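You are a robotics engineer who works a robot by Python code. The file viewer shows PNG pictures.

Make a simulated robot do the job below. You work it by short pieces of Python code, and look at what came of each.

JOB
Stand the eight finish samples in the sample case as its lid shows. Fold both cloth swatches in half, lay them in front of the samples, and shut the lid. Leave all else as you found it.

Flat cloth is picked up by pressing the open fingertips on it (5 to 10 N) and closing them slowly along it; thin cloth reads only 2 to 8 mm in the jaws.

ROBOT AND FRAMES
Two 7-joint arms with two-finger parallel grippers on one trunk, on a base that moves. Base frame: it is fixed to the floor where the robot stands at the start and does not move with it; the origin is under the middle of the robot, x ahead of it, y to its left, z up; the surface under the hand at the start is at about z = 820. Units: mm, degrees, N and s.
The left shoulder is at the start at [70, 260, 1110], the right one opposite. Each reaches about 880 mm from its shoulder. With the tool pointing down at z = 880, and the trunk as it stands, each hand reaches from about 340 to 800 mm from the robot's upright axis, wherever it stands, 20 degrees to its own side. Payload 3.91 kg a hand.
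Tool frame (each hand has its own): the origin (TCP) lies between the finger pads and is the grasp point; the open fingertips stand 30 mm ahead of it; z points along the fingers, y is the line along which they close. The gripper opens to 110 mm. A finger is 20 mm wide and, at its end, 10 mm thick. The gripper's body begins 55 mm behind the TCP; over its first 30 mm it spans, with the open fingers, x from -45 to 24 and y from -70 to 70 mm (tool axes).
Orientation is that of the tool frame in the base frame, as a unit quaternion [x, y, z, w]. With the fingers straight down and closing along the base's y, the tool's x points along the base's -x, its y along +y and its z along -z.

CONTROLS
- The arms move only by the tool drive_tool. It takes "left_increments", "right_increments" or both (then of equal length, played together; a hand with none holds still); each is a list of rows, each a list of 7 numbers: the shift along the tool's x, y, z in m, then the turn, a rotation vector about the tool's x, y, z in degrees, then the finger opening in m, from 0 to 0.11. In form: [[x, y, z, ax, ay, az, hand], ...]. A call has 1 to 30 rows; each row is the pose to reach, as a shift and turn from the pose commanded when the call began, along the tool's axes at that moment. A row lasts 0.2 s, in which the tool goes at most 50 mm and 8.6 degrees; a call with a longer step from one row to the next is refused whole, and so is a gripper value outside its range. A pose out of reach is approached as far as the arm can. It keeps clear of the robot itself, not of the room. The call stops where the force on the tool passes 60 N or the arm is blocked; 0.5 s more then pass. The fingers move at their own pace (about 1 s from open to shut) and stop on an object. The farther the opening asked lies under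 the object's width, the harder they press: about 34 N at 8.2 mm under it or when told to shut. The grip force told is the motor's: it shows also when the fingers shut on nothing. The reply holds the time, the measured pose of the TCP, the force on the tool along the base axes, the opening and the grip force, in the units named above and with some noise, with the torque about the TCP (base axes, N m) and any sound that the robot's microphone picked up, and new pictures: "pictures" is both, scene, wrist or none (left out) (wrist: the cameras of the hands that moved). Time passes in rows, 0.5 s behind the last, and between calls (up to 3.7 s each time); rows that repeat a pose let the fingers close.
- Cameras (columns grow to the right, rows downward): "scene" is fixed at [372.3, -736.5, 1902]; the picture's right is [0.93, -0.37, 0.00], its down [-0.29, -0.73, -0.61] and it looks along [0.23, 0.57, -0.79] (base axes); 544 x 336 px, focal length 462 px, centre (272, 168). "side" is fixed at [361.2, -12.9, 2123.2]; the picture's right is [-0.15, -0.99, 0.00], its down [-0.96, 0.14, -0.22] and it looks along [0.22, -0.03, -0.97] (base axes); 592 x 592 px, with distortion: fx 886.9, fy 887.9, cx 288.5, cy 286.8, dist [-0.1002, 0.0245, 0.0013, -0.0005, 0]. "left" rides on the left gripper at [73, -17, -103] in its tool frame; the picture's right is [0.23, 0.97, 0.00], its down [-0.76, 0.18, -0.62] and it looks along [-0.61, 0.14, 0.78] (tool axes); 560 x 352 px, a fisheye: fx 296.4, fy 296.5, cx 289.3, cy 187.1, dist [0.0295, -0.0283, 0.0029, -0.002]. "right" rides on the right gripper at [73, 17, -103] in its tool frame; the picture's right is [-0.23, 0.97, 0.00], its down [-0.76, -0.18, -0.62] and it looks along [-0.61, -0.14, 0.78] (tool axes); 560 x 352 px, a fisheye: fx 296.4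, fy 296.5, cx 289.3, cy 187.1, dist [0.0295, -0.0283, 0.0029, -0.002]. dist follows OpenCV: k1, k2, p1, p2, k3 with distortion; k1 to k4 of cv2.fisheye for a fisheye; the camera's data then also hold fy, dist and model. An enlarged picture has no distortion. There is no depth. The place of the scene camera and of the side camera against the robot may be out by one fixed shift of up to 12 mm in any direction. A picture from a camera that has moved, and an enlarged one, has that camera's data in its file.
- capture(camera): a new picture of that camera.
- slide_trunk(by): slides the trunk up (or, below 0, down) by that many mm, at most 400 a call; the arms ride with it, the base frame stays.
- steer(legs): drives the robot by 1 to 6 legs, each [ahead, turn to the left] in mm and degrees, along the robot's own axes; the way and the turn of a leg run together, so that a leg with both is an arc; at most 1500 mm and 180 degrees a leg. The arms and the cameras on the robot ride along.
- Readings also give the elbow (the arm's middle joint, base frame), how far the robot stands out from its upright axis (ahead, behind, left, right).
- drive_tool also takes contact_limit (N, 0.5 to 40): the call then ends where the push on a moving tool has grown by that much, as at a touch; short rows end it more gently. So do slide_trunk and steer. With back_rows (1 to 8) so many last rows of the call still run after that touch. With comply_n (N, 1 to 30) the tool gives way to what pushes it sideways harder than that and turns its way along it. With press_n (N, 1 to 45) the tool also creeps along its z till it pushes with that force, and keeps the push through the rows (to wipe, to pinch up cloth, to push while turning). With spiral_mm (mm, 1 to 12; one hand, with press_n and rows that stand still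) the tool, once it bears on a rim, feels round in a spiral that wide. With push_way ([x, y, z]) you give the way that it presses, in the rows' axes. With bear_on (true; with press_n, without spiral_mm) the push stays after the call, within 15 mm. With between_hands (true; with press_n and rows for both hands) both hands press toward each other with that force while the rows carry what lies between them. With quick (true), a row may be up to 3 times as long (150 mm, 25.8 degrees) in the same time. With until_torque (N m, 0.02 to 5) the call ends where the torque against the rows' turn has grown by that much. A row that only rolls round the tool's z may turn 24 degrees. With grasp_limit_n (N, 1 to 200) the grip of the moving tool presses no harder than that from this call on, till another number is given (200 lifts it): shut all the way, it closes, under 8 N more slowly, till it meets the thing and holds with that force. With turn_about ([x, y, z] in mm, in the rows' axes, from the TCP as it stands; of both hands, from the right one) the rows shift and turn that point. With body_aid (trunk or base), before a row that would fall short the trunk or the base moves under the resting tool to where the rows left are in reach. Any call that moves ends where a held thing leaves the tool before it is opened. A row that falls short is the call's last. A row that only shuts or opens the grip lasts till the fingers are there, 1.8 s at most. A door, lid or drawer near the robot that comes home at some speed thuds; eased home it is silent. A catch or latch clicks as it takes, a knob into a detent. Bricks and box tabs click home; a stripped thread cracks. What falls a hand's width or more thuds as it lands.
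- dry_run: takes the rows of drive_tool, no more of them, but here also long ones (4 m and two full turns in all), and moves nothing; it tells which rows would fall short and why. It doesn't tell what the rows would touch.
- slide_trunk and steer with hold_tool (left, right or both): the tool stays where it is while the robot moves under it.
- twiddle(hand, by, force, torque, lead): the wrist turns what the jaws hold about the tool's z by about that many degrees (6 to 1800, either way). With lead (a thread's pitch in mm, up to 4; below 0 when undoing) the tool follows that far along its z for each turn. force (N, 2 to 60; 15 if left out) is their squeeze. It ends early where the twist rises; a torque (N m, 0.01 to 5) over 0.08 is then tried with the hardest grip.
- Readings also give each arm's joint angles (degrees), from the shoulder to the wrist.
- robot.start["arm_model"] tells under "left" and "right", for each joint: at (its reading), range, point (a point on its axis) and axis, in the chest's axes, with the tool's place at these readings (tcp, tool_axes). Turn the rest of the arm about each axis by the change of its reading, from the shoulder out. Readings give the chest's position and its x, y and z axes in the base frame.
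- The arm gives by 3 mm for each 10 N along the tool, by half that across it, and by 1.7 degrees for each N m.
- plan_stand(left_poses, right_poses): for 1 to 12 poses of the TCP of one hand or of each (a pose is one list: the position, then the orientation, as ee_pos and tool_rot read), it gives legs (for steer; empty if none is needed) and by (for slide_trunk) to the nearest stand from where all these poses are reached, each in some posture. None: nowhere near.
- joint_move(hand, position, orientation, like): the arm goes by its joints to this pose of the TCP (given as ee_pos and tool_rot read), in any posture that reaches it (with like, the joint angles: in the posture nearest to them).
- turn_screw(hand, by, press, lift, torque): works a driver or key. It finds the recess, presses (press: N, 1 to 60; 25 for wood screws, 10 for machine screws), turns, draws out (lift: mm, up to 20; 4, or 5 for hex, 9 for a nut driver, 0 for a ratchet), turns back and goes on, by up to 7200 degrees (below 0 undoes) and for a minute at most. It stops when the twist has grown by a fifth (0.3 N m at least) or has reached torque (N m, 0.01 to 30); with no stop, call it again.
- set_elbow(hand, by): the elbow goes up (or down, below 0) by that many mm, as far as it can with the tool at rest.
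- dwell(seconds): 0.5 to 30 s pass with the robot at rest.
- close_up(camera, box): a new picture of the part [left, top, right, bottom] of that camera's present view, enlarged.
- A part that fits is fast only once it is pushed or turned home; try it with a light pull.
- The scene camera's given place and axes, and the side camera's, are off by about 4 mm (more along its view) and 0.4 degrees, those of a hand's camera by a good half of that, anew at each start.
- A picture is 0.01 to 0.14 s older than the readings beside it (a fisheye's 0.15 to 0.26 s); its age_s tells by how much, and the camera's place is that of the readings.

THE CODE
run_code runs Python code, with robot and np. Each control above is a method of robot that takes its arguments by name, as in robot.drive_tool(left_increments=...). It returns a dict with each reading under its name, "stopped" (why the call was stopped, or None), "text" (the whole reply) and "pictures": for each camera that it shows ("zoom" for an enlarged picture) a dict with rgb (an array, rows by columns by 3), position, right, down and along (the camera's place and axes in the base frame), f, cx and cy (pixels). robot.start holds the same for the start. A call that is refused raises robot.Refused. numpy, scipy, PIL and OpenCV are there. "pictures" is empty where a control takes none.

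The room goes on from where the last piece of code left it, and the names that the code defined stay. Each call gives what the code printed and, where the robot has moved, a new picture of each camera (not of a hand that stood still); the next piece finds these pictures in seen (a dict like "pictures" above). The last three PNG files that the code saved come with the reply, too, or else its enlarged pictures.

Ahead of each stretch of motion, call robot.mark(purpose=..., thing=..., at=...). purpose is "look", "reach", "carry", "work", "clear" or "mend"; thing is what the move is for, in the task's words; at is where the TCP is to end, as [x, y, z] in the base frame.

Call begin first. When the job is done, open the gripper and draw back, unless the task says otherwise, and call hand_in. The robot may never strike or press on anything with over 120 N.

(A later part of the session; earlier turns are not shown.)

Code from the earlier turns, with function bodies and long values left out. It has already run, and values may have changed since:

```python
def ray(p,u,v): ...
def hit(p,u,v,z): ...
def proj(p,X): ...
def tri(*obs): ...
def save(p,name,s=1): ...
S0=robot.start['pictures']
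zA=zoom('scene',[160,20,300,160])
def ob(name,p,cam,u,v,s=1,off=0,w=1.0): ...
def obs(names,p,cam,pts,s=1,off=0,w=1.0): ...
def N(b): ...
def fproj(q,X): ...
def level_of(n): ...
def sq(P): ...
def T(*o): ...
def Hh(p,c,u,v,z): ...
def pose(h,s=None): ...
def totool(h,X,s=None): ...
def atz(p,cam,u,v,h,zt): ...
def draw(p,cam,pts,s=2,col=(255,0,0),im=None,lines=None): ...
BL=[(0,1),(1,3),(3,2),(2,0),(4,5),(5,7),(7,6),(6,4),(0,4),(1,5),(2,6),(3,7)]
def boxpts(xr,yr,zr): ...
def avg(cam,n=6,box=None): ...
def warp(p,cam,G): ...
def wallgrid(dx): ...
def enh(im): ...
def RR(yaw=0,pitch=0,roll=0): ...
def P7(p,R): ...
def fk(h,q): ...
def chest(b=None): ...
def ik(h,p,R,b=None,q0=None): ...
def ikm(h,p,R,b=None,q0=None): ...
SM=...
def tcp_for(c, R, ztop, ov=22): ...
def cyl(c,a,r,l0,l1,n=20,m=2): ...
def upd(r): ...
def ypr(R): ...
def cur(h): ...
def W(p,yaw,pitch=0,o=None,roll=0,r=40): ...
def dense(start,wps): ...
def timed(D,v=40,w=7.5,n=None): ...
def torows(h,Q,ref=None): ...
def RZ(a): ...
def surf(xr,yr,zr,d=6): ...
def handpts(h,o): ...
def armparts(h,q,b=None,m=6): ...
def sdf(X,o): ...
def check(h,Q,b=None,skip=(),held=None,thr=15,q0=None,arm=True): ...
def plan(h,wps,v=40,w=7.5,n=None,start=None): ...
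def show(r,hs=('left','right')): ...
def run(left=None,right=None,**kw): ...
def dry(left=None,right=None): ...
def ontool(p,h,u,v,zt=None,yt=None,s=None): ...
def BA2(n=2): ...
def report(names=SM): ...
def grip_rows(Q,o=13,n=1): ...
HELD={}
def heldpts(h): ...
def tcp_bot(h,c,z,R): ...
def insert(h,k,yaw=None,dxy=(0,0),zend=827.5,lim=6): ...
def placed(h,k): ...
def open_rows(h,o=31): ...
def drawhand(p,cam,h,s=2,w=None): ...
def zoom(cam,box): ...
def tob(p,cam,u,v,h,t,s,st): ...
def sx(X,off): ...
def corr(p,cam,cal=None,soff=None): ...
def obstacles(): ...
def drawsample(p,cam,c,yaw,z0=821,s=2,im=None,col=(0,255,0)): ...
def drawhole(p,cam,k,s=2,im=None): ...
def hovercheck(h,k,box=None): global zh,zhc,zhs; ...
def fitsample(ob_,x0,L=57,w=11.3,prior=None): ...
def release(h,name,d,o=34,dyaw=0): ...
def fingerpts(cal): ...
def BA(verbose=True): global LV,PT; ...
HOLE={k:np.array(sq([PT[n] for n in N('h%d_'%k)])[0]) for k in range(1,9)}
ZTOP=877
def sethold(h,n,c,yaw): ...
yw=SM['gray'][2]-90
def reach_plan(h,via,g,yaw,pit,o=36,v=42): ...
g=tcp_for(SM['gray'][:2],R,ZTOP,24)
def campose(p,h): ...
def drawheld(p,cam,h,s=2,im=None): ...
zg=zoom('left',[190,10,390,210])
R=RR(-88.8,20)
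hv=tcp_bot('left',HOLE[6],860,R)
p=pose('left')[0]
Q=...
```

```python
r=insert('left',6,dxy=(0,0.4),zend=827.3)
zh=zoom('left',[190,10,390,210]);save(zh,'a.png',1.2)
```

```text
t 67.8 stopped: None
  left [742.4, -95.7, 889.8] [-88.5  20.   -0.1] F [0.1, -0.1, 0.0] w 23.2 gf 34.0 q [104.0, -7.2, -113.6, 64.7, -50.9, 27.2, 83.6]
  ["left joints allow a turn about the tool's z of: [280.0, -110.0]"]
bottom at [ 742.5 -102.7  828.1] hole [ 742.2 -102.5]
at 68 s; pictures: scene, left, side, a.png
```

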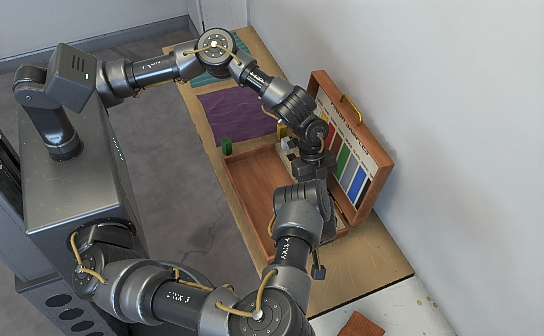

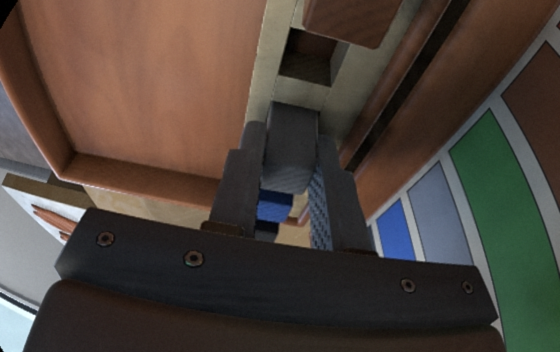

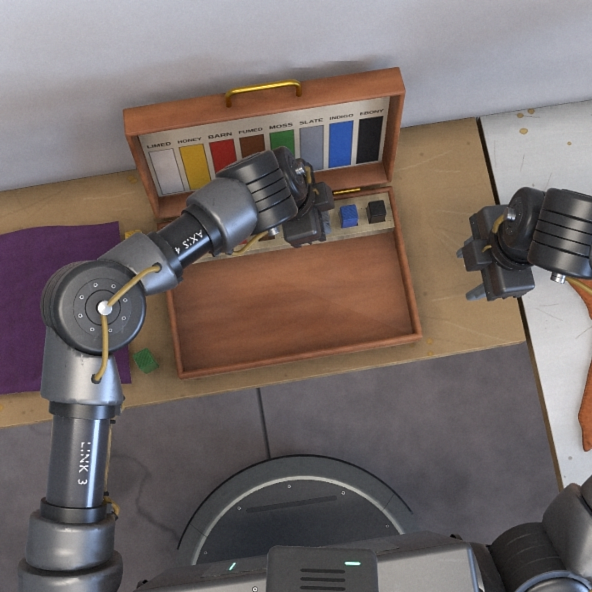

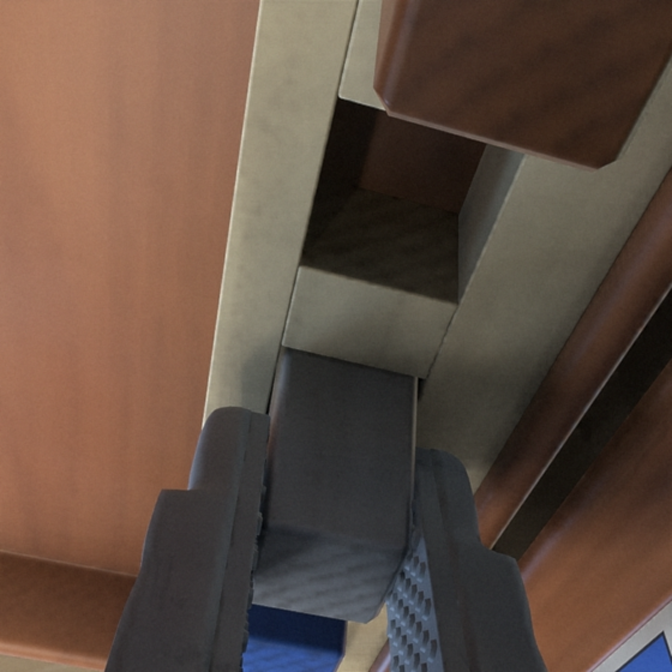

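```python
placed('left',6)
release('left','slate finish sample',np.array([-4,10,42]))
yw=SM['green'][2]-90;R=RR(yw,18);g=tcp_for(SM['green'][:2],R,ZTOP,25)
Q=reach_plan('left',[W((670,10,948),-80,19,34,r=70)],g,yw,18,34)
check('left',Q[:-1],thr=20);t=robot.dry_run(left_increments=torows('left',Q))['text'];print(t)
if t.startswith('every row'):
    robot.mark(purpose='reach',thing='moss finish sample',at=[float(v) for v in g])
    r=run(left=Q)
    sethold('left','green',np.array(SM['green'][:2]),cur('left')[3])
    zg=zoom('left',[190,10,390,210]);save(drawheld(zg,'left','left'),'a.png')
    R=RR(-88.8,18);hv=tcp_bot('left',HOLE[5],860,R);p=pose('left')[0]
    Q=plan('left',[W(p+[0,0,80],yw,18,13,r=24),W((690,-10,960),-88.8,18,r=50),W(hv+[-3,0,36],-88.8,18,r=14),W(hv,-88.8,18)],v=40)
    check('left',Q,held=heldpts('left'),thr=22);dry(left=Q)
```

```text
t 69.2 stopped: None
  left [738.2, -84.7, 931.3] [-88.5  20.   -0.1] F [0.1, 0.1, 0.1] w 34.0 gf 0.1 q [108.0, -4.8, -111.0, 67.8, -53.8, 28.9, 84.3]
  ["left joints allow a turn about the tool's z of: [280.0, -100.0]"]
left rows 14 joint margin (9, 4, 8) near: {('tip', 'green'): (5.9, 10), ('finger', 'green'): (5.9, 12)}
every row is in reach
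t 72.9 stopped: None
  left [573.0, 185.7, 880.1] [-68.4  18.1  -0.2] F [0.2, -0.3, 0.2] w 23.2 gf 34.0 q [107.9, 41.5, -110.1, 133.9, -58.3, -2.7, 112.7]
  ["left joints allow a turn about the tool's z of: [280.0, -50.0]"]
bottom in tool [13.  0. 59.]
left rows 12 joint margin (9, 4, 1) near: {('held', 'table'): (16.2, 0), ('held', 'brown'): (15.7, 9), ('held', 'rack'): (7.9, 11), ('held', 'gray'): (19.6, 11), ('tip', 'gray'): (20.0, 11), ('held', 'caseB'): (20.7, 11)}
every row is in reach
at 73 s; pictures: scene, left, side, a.png
```

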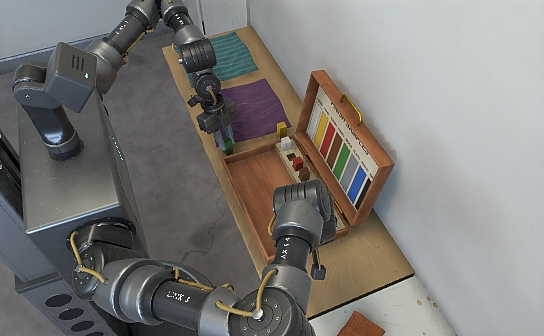

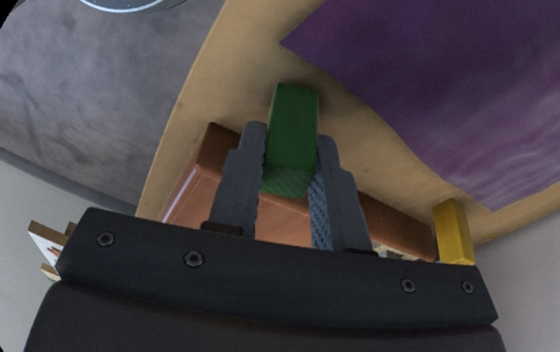

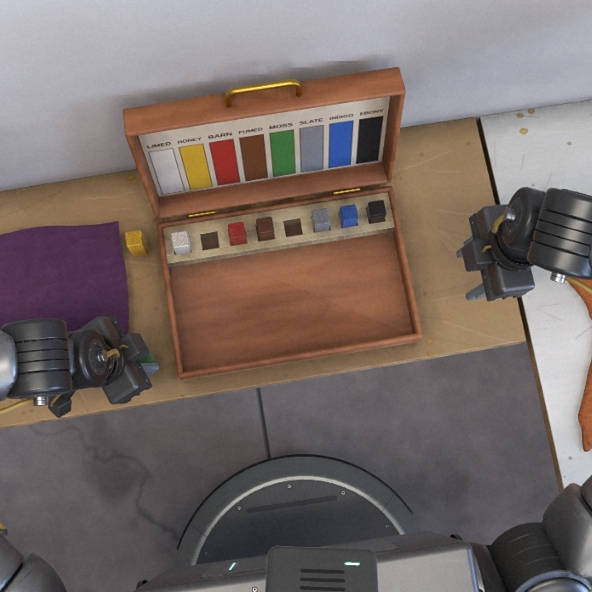

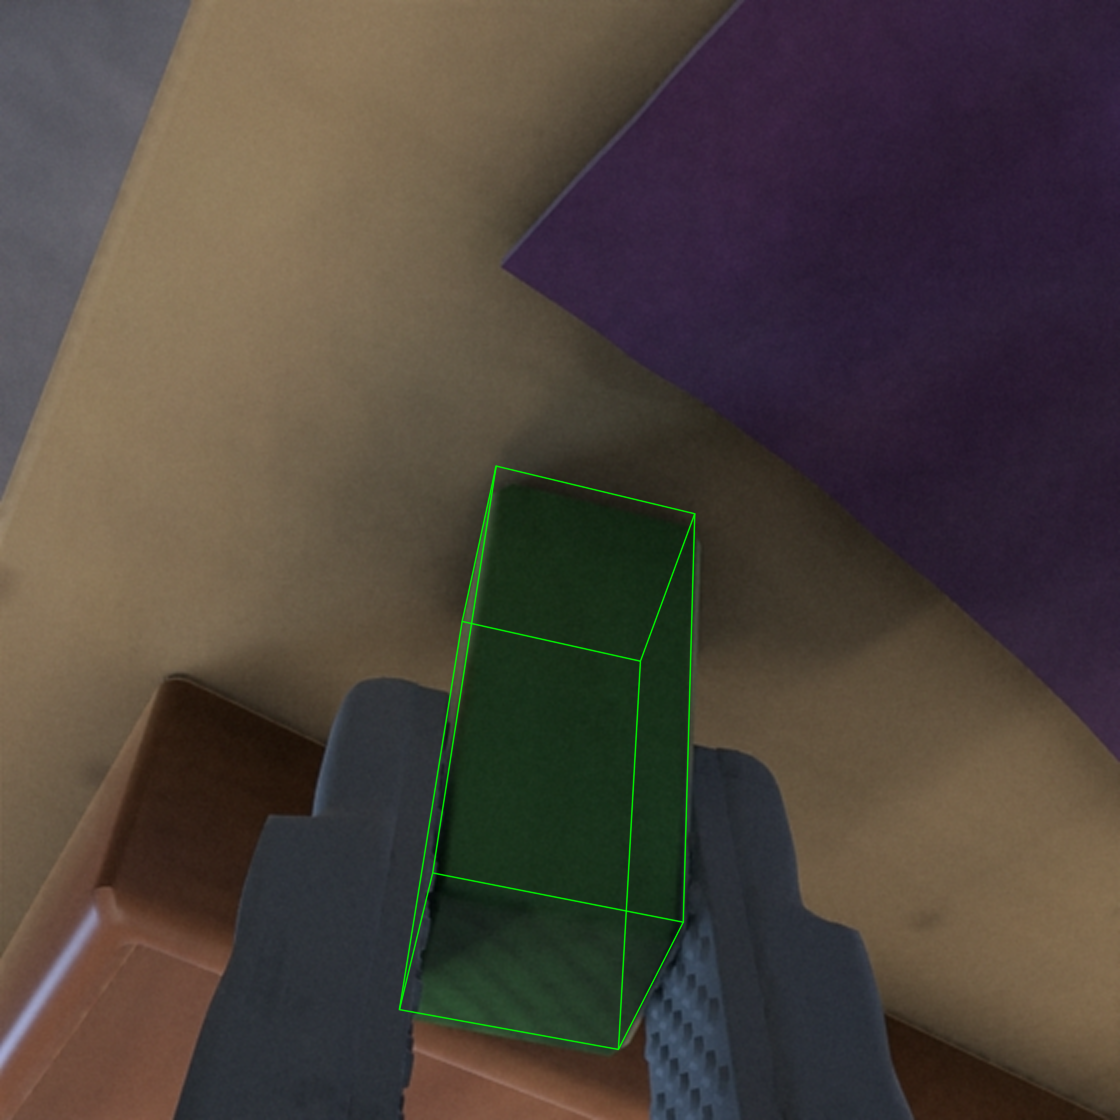

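```python
robot.mark(purpose='carry',thing='moss finish sample',at=[float(v) for v in tcp_bot('left',HOLE[5],828,R)])
r=run(left=Q)
hovercheck('left',5)
```

```text
t 76.0 stopped: None
  left [740.7, -54.9, 920.3] [-88.5  17.8   0.5] F [0.1, -0.1, 0.1] w 23.2 gf 33.8 q [107.8, -2.0, -112.1, 71.1, -54.7, 27.1, 83.0]
  ["left joints allow a turn about the tool's z of: [280.0, -100.0]"]
bottom [741.4 -60.6 860.2] hole [741.3 -60.6]
at 76 s; pictures: scene, left, side, a.png, b.png
```

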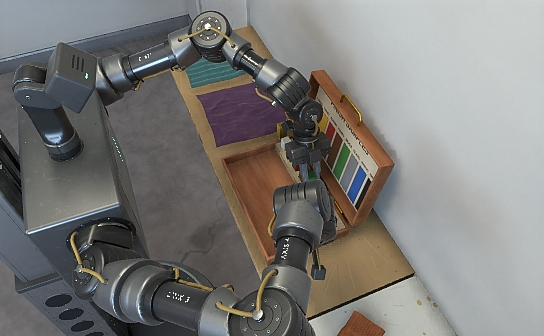

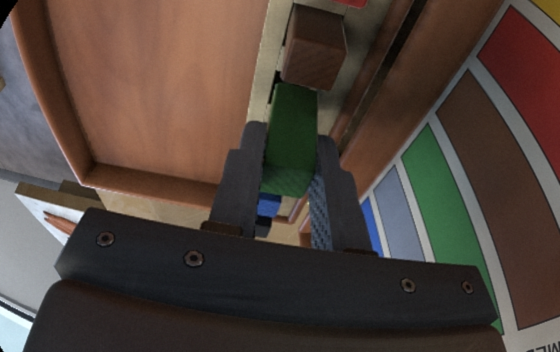

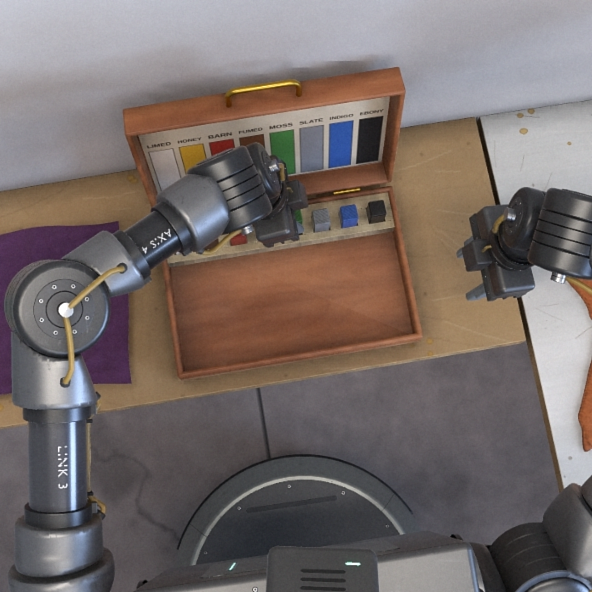

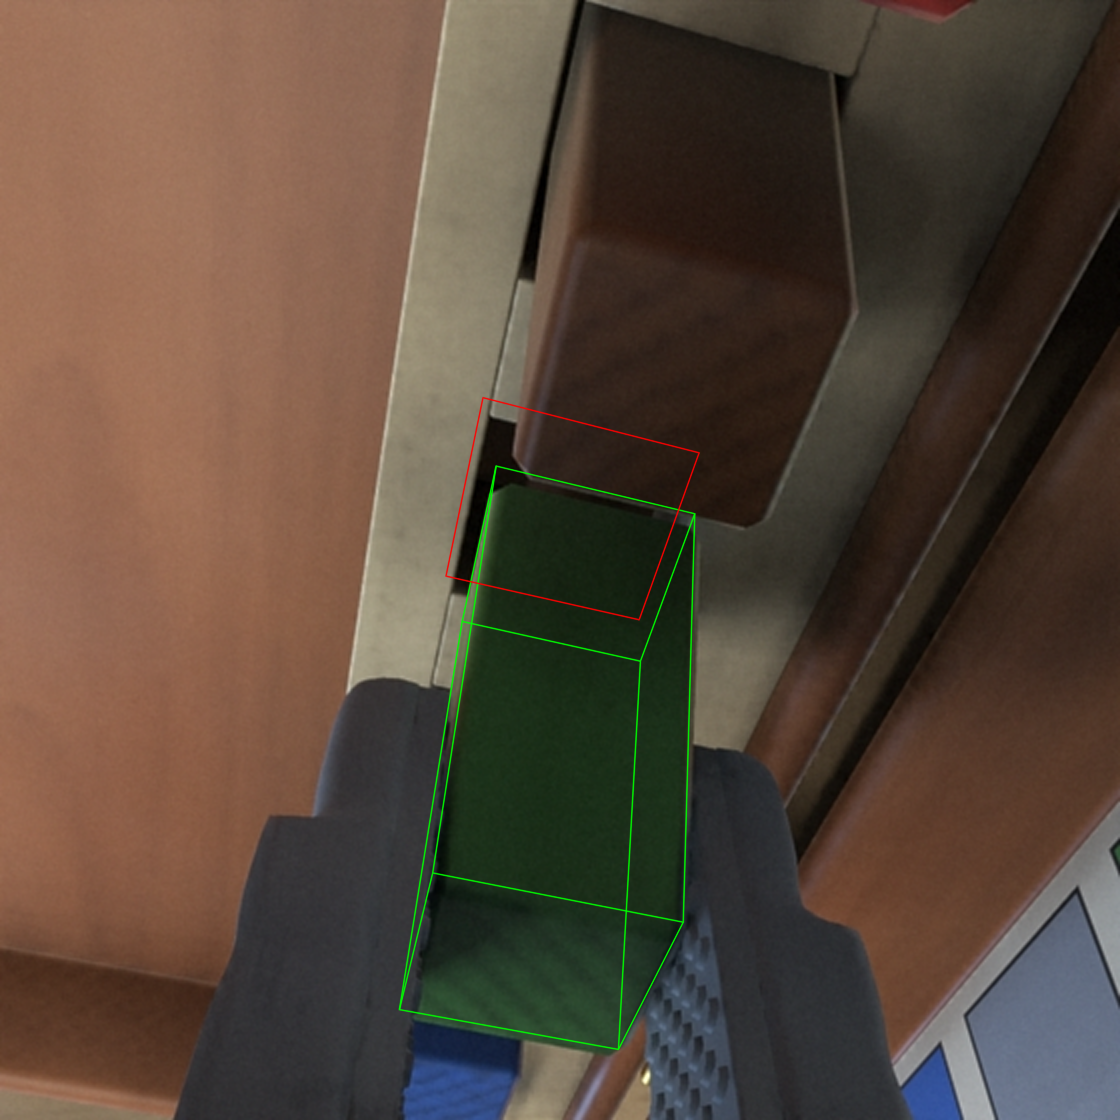

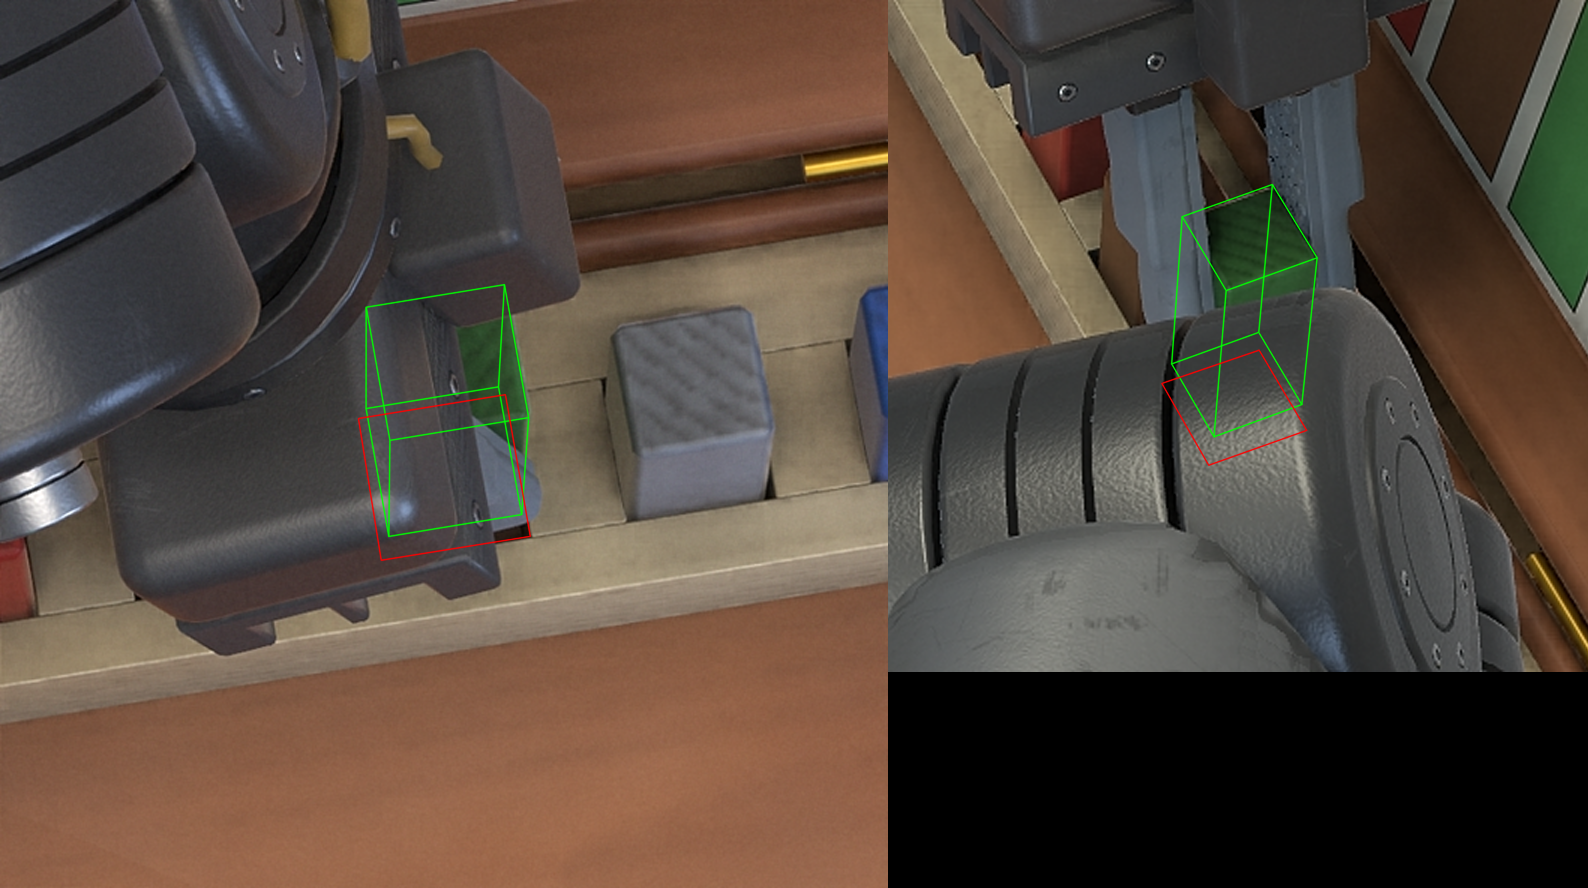

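```python
r=insert('left',5,dxy=(0,-0.2),zend=827.3)
P,R=pose('left')
if (P+R@HELD['left']['b'])[2]<831.5:
    placed('left',5)
    release('left','moss finish sample',np.array([-4,8,44]))
    yw=SM['yellow'][2]-90;R=RR(yw,22);g=tcp_for(SM['yellow'][:2],R,ZTOP,25)
    Q=reach_plan('left',[W((722,40,946),-89,20,34,r=50),W((722,165,946),-89,22,34,r=30)],g,yw,22,34)
    check('left',Q[:-1],thr=25);print(robot.dry_run(left_increments=torows('left',Q))['text'])
```

```text
t 77.8 stopped: None
  left [740.3, -55.0, 888.3] [-88.6  17.8   0.3] F [0.2, 0.2, 1.4] w 23.2 gf 34.0 q [104.5, -2.1, -112.8, 71.1, -53.4, 24.3, 82.4]
  ["left joints allow a turn about the tool's z of: [280.0, -110.0]"]
bottom at [740.8 -60.7 828.2] hole [741.3 -60.6]
t 79.4 stopped: None
  left [736.7, -47.0, 931.2] [-88.6  17.8   0.3] F [0.1, 0.0, -0.1] w 34.0 gf 0.1 q [109.5, -0.5, -112.3, 73.7, -54.1, 27.7, 84.3]
  ["left joints allow a turn about the tool's z of: [280.0, -100.0]"]
left rows 13 joint margin (25, 2, 0) near: {('tip', 'brown'): (16.4, 0), ('tip', 'green'): (21.6, 0), ('tip', 'red'): (23.7, 1), ('tip', 'lidL'): (22.2, 9), ('tip', 'yellow'): (5.9, 12), ('finger', 'yellow'): (5.9, 11), ('tip', 'lidB'): (22.3, 10), ('tip', 'caseB'): (22.3, 12), ('tip', 'caseL'): (22.3, 12)}
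every row is in reach
at 79 s; pictures: scene, left, side
```

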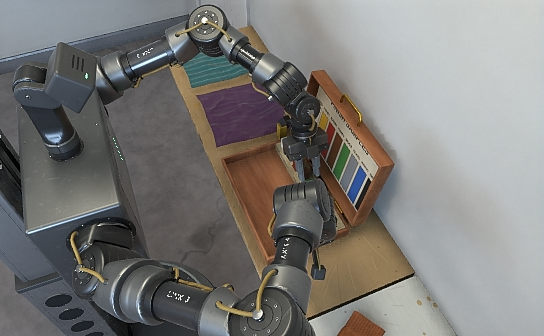

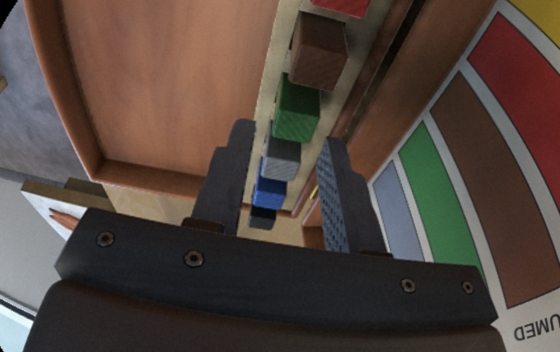

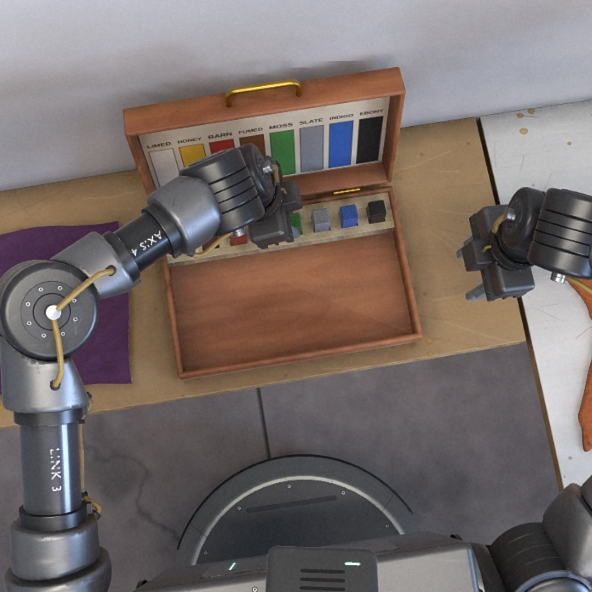

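```python
robot.mark(purpose='reach',thing='honey finish sample',at=[float(v) for v in g])
r=run(left=Q)
sethold('left','yellow',np.array(SM['yellow'][:2]),cur('left')[3])
zg=zoom('left',[190,10,390,210]);save(drawheld(zg,'left','left'),'a.png')
R=RR(-88.8,22);hv=tcp_bot('left',HOLE[2],860,R);p=pose('left')[0]
Q=plan('left',[W(p+[-12,0,90],yw,22,13,r=24),W((734,110,968),-88.8,22,r=30),W(hv+[-1,0,44],-88.8,22,r=16),W(hv,-88.8,22)],v=34)
q=check('left',Q,held=heldpts('left'),thr=25);dry(left=Q)
check('left',[W(tcp_bot('left',HOLE[2],z,R),-88.8,22,34)[0] for z in(840,828)],thr=25,q0=q)
```

```text
t 82.6 stopped: None
  left [753.0, 181.9, 880.3] [-89.1  21.9  -0.1] F [0.0, 0.0, 0.0] w 23.2 gf 34.3 q [106.6, 28.9, -118.7, 86.1, -50.0, 26.6, 64.7]
  ["left joints allow a turn about the tool's z of: [250.0, -120.0]"]
bottom in tool [15.5  0.  58.8]
left rows 9 joint margin (29, 3, 0) near: {('tip', 'lidB'): (23.8, 0), ('tip', 'lidL'): (23.8, 0), ('held', 'table'): (12.9, 0), ('held', 'caseB'): (20.4, 8), ('held', 'caseL'): (24.0, 0), ('held', 'floor'): (24.4, 0), ('body', 'lidL'): (11.0, 8), ('held', 'white'): (17.9, 8), ('held', 'red'): (21.2, 7), ('held', 'rack'): (8.0, 8), ('tip', 'white'): (22.9, 8), ('tip', 'red'): (22.2, 8)}
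every row is in reach
left rows 2 joint margin (33, 3, 1) near: {('tip', 'caseB'): (4.5, 1), ('tip', 'rack'): (4.7, 1), ('tip', 'lidB'): (14.9, 1), ('tip', 'white'): (14.6, 1), ('tip', 'red'): (20.5, 1), ('finger', 'white'): (11.5, 1), ('body', 'lidL'): (5.6, 1), ('finger', 'caseB'): (24.4, 1), ('finger', 'lidB'): (16.3, 1)}
at 83 s; pictures: scene, left, side, a.png
```

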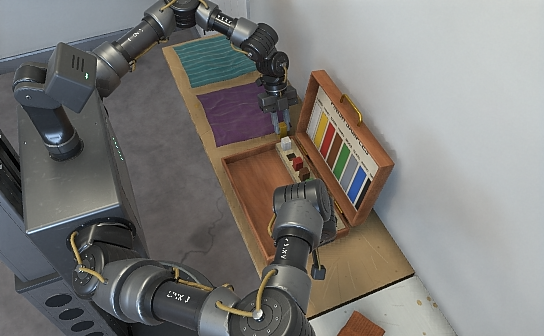

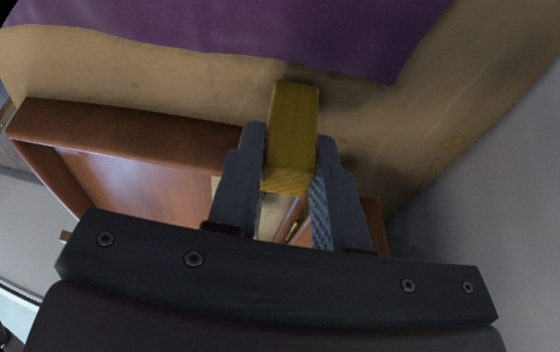

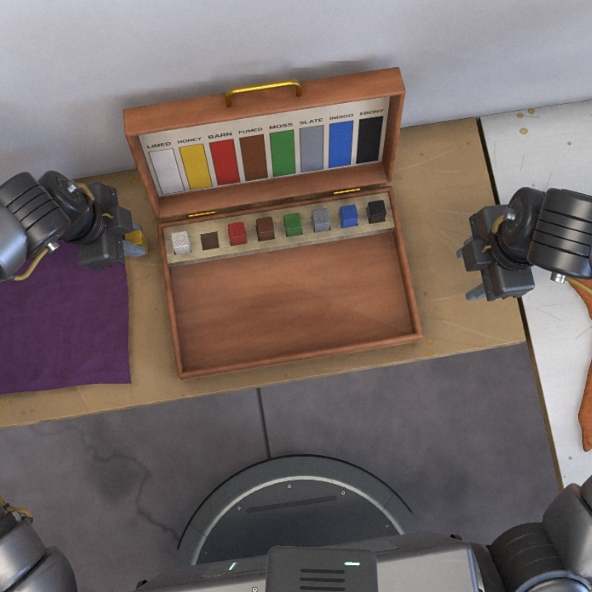

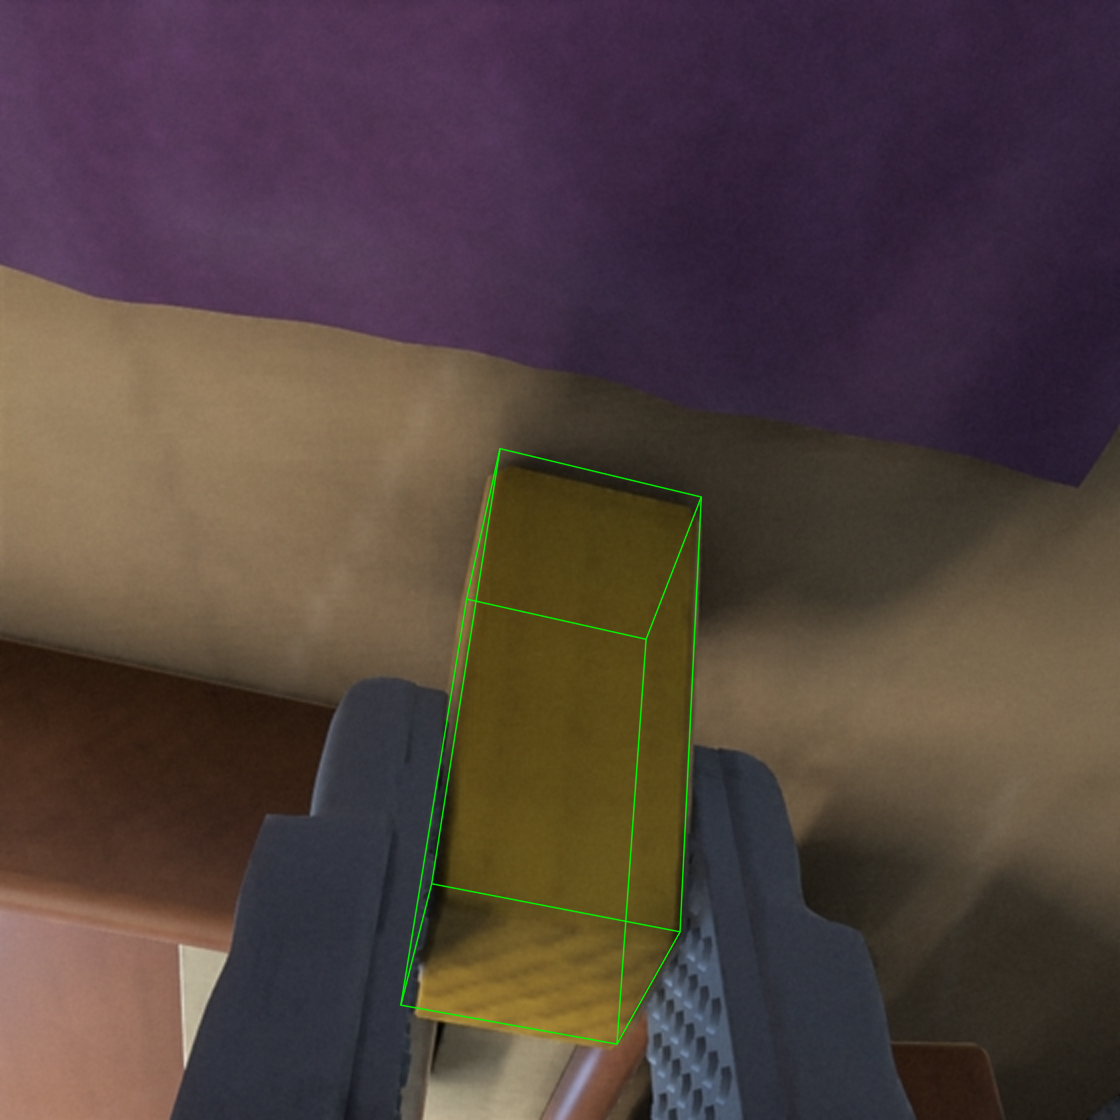

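```python
robot.mark(purpose='carry',thing='honey finish sample',at=[float(v) for v in tcp_bot('left',HOLE[2],828,R)])
r=run(left=Q)
hovercheck('left',2)
```

```text
t 84.9 stopped: None
  left [738.5, 72.5, 920.1] [-89.1  21.9  -0.1] F [0.0, 0.0, -0.4] w 23.2 gf 33.6 q [108.7, 18.3, -113.0, 87.1, -51.4, 25.1, 77.3]
  ["left joints allow a turn about the tool's z of: [260.0, -100.0]"]
bottom [738.5  64.9 859.8] hole [738.9  65.6]
at 85 s; pictures: scene, left, side, a.png, b.png
```

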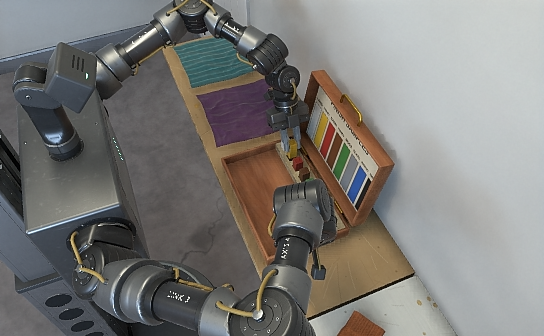

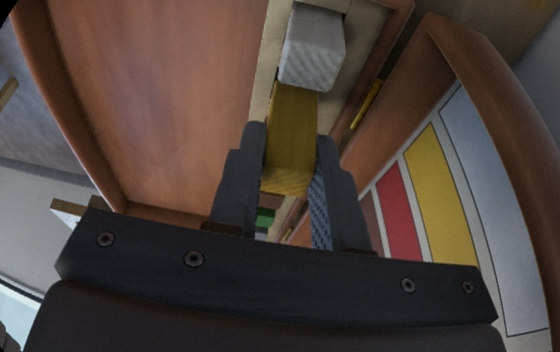

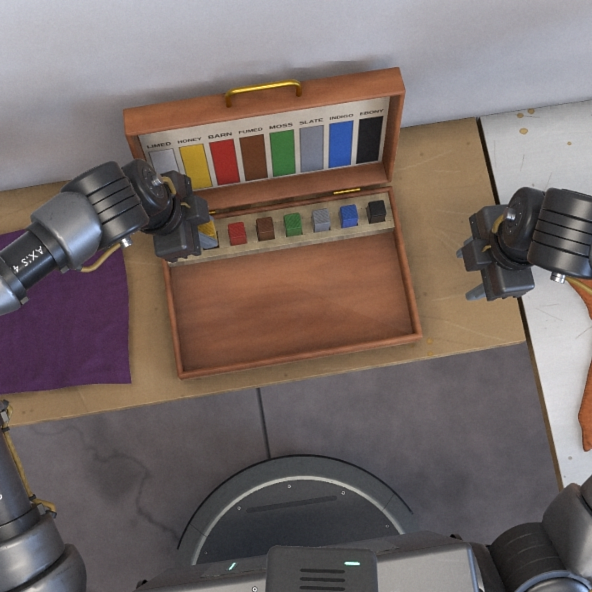

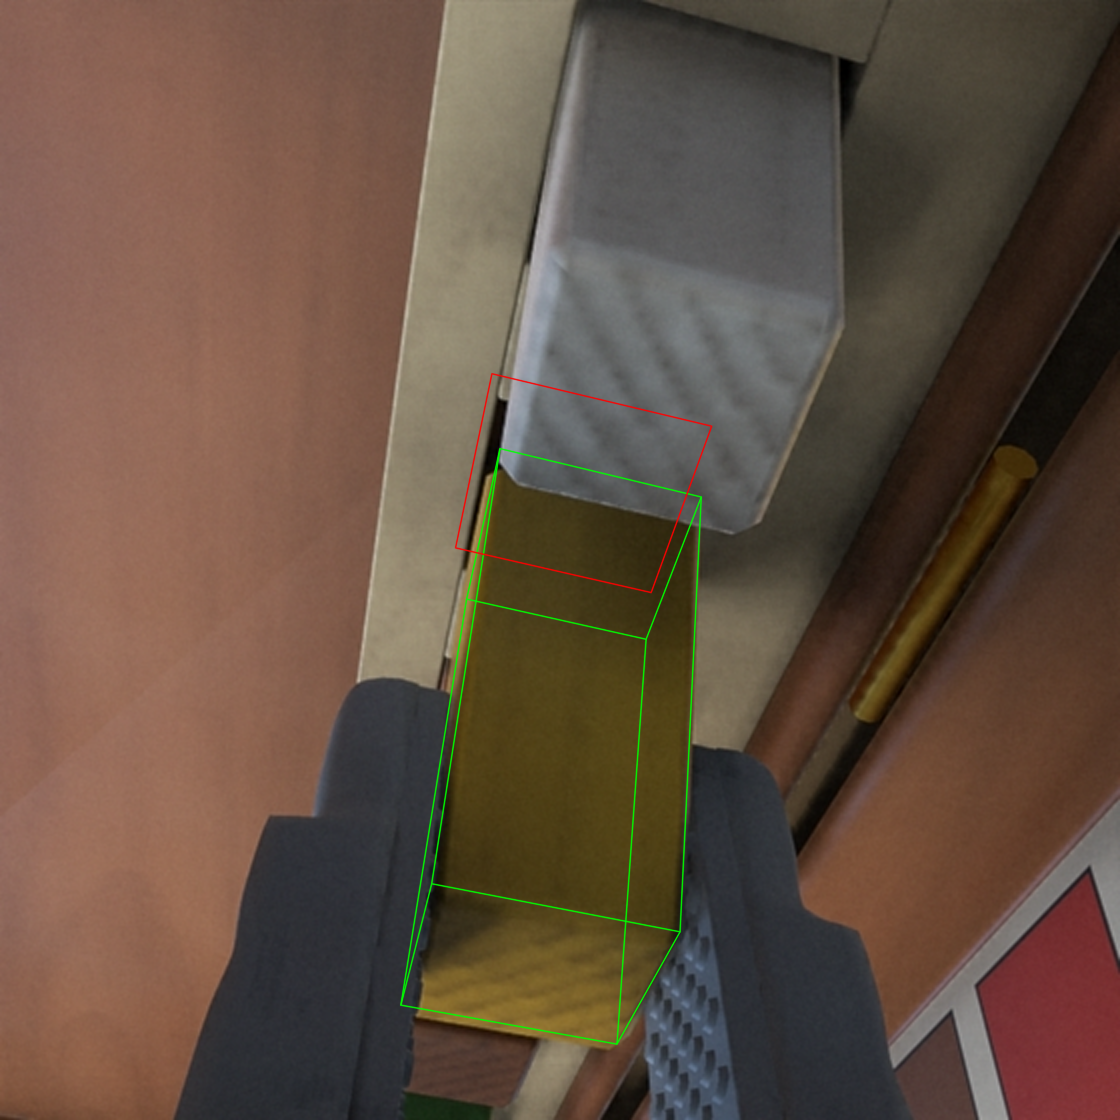

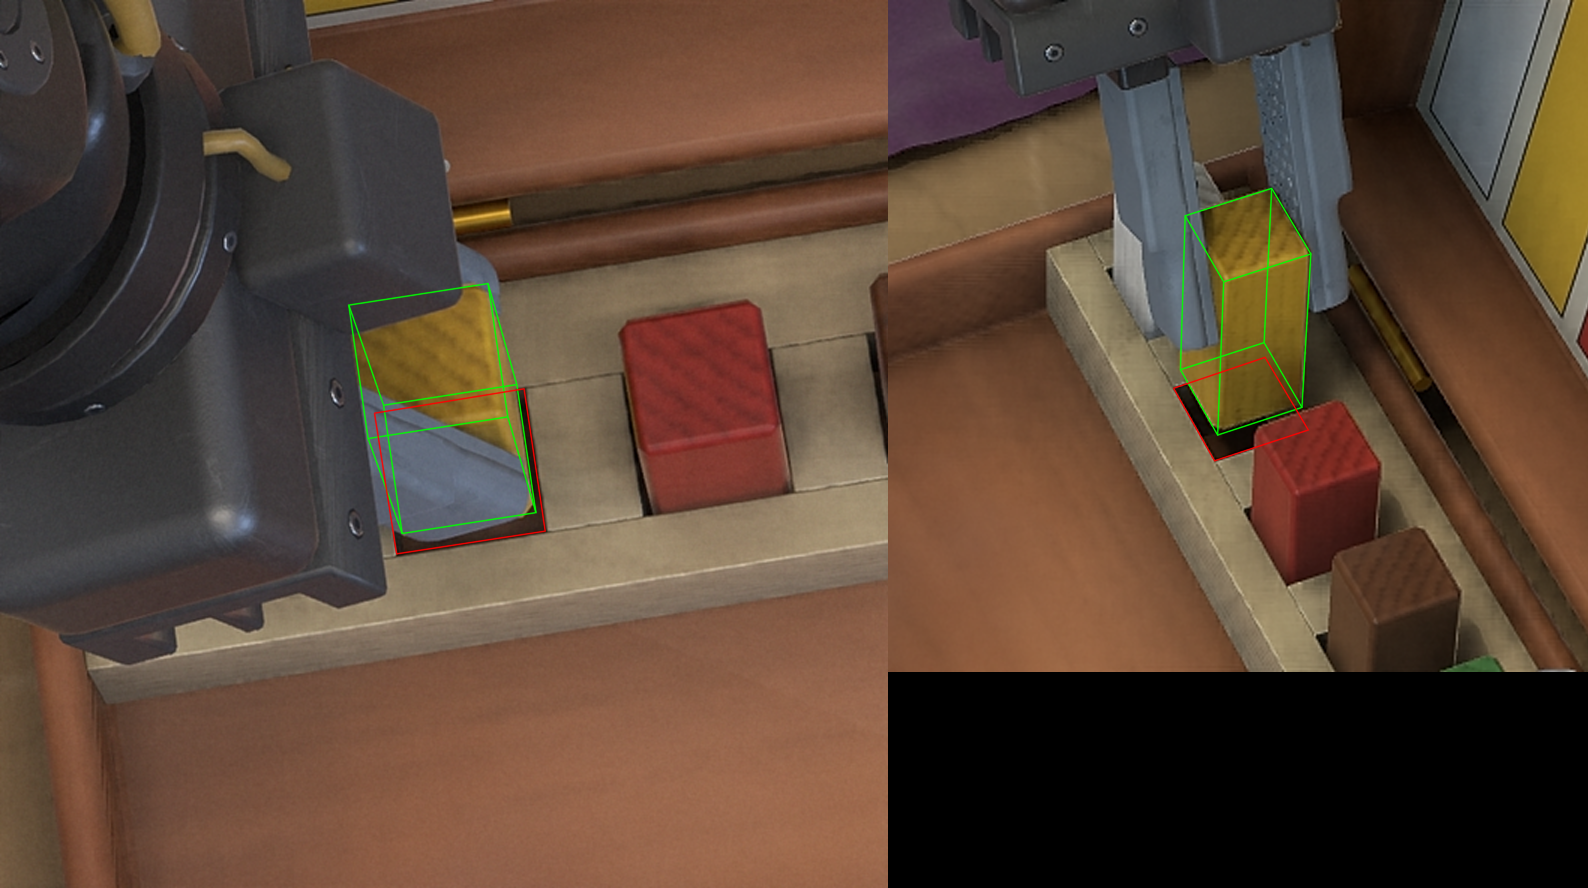

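```python
r=insert('left',2,dxy=(0.2,-0.7),zend=827.3)
zT=zoom('scene',[155,20,295,150]);save(zT,'a.png',2.5)
zU=zoom('side',[0,200,200,400]);save(zU,'b.png',1.5)
```

```text
t 86.7 stopped: None
  left [739.0, 73.0, 888.2] [-89.1  21.9  -0.1] F [-0.3, 0.1, 2.0] w 23.2 gf 34.3 q [105.3, 18.2, -113.6, 86.6, -50.1, 22.4, 76.1]
  ["left joints allow a turn about the tool's z of: [260.0, -110.0]"]
bottom at [739.   65.4 827.9] hole [738.9  65.6]
at 87 s; pictures: scene, left, side, a.png, b.png
```

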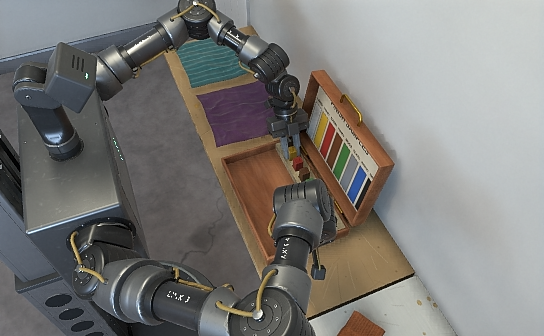

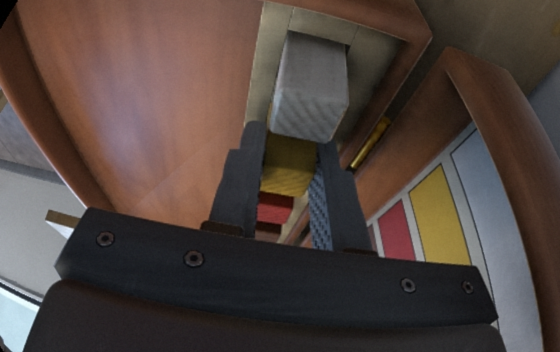

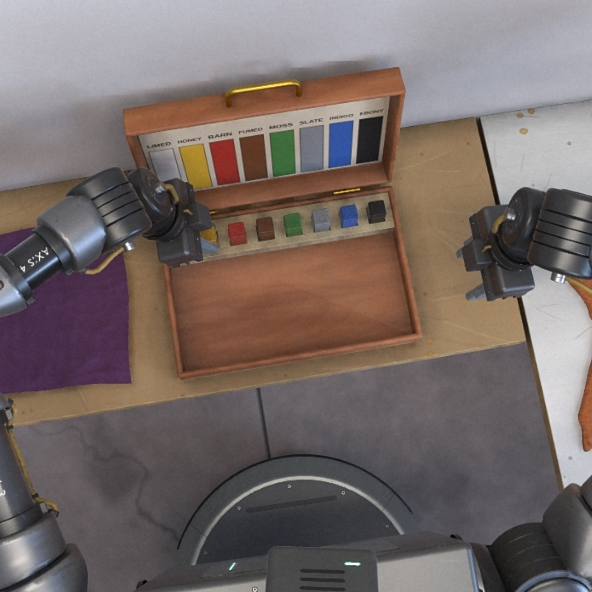

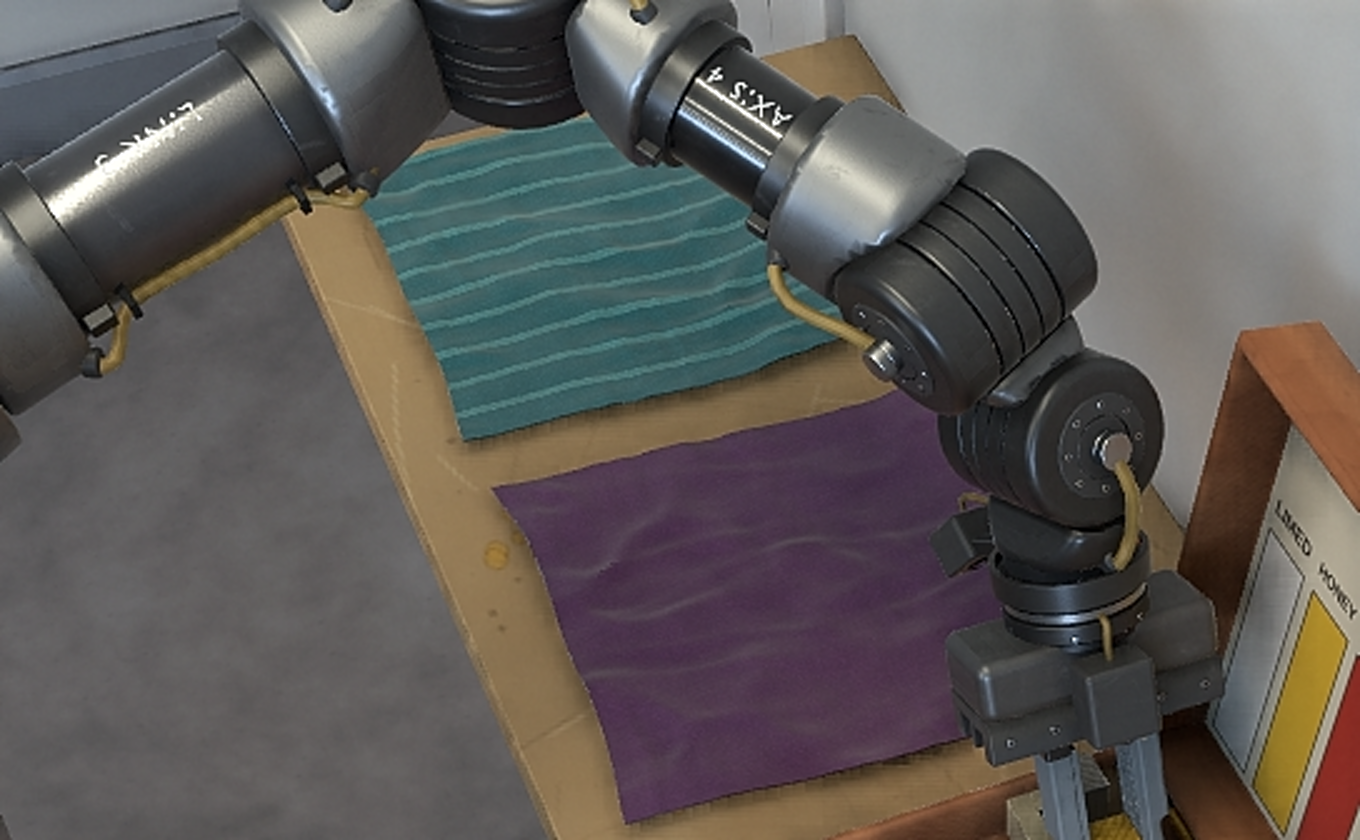

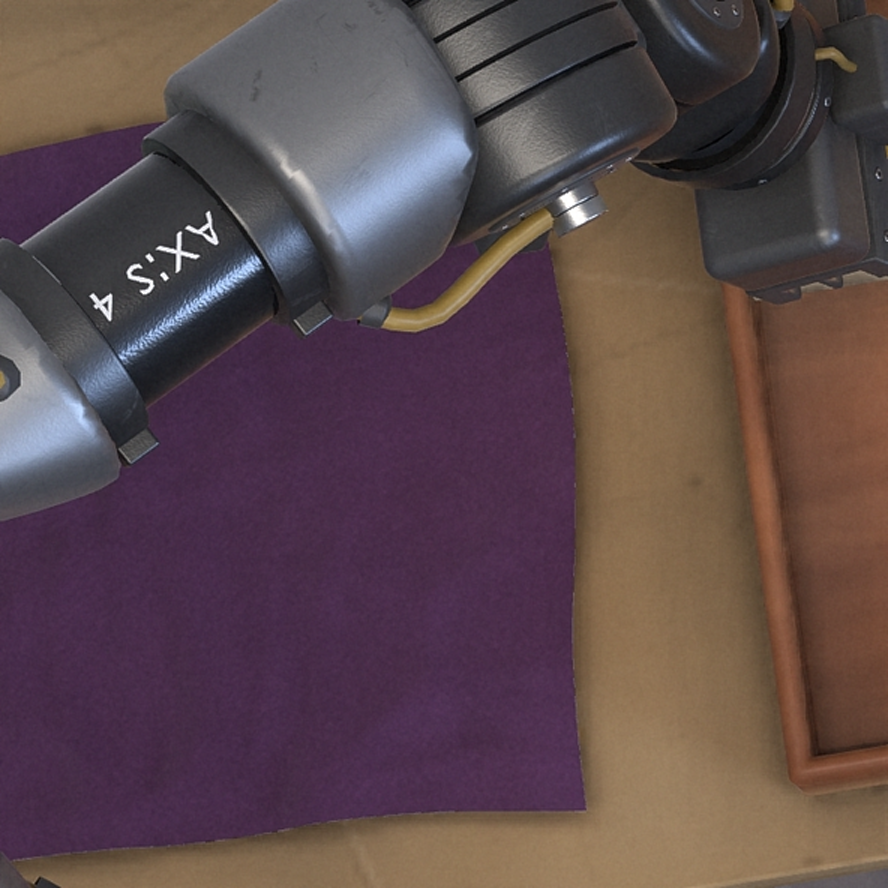

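```python
C={}
for n,(u,v) in dict(pNL=(381,361),pFL=(714,280),pNR=(480,612),pFR=(842,515),tNR=(360,327),tFR=(684,239),tFL=(565,52),tNL=(266,130)).items(): C[n]=Hh(zA,'scene',u/2,v/2,822)
print(C,PT['pNR'],PT['pFR'])
print('white table',Hh(S0['side'],'side',565,495,820),Hh(S0['side'],'side',480,118,820))
print('left wall foot',Hh(S0['scene'],'scene',100,42,0),Hh(S0['scene'],'scene',160,31,0))
for b in[(170,300,0),(200,300,0),(200,300,0,1210),(200,300,0,1010),(200,300,15),(200,300,-15),(151,0,0),(151,0,15)]:
    o=[]
    for n,yl,yr,x,z in[('purple',435,232,678,851),('teal',735,530,673,851),('tealup',735,530,660,1000),('case',62,-143,690,865),('caseup',62,-143,570,990)]:
        o.append('%s L%s R%s'%(n,ikm('left',(x,yl,z),RR(-90,0),b)[1:],ikm('right',(x,yr,z),RR(90,0),b)[1:]))
    print(b,' | '.join(o))
```

```text
{'pNL': array([553.7, 461.9, 822. ]), 'pFL': array([805.1, 454.1, 822. ]), 'pNR': array([548.4, 209.6, 822. ]), 'pFR': array([799.2, 201.2, 822. ]), 'tNR': array([549.4, 502.2, 822. ]), 'tFR': array([800.9, 505.6, 822. ]), 'tFL': array([793.3, 760.1, 822. ]), 'tNL': array([542.2, 751.6, 822. ])} [547.41804833 208.59711459 823.41854601] [800.18216068 202.54471008 821.73159568]
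white table [ 295.1 -394.7  820. ] [ 888.4 -383.5  820. ]
left wall foot [ 238.2 2108.7    0. ] [ 641.1 2078.2    0. ]
(170, 300, 0) purple L(25, 5) R(25, 5) | teal L(15, 5) R(-57, 2) | tealup L(7, 5) R(-54, 2) | case L(-64, 2) R(15, 5) | caseup L(-48, 2) R(2, 5)
(200, 300, 0) purple L(25, 5) R(25, 5) | teal L(14, 5) R(-52, 2) | tealup L(6, 5) R(-49, 2) | case L(-59, 2) R(14, 5) | caseup L(-47, 2) R(0, 5)
(200, 300, 0, 1210) purple L(25, 3) R(25, 5) | teal L(22, 5) R(-54, 2) | tealup L(11, 5) R(-50, 2) | case L(-61, 2) R(21, 5) | caseup L(-53, 2) R(5, 5)
(200, 300, 0, 1010) purple L(25, 5) R(25, 5) | teal L(9, 5) R(-51, 2) | tealup L(0, 5) R(-52, 2) | case L(-59, 2) R(8, 5) | caseup L(-42, 2) R(0, 5)
(200, 300, 15) purple L(20, 2) R(22, 4) | teal L(20, 5) R(3, 2) | tealup L(16, 5) R(4, 2) | case L(-127, 2) R(0, 5) | caseup L(-107, 2) R(-99, 5)
(200, 300, -15) purple L(17, 4) R(12, 2) | teal L(0, 5) R(-119, 2) | tealup L(-70, 5) R(-112, 2) | case L(1, 2) R(19, 5) | caseup L(3, 2) R(15, 5)
(151, 0, 0) purple L(16, 5) R(-62, 2) | teal L(-11, 3) R(-256, 2) | tealup L(-26, 5) R(-253, 2) | case L(25, 5) R(24, 5) | caseup L(25, 5) R(19, 4)
(151, 0, 15) purple L(20, 5) R(0, 2) | teal L(-35, 3) R(-179, 2) | tealup L(-44, 3) R(-177, 2) | case L(5, 2) R(21, 5) | caseup L(16, 2) R(4, 4)
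at 87 s; pictures: none, as the robot has not moved
```

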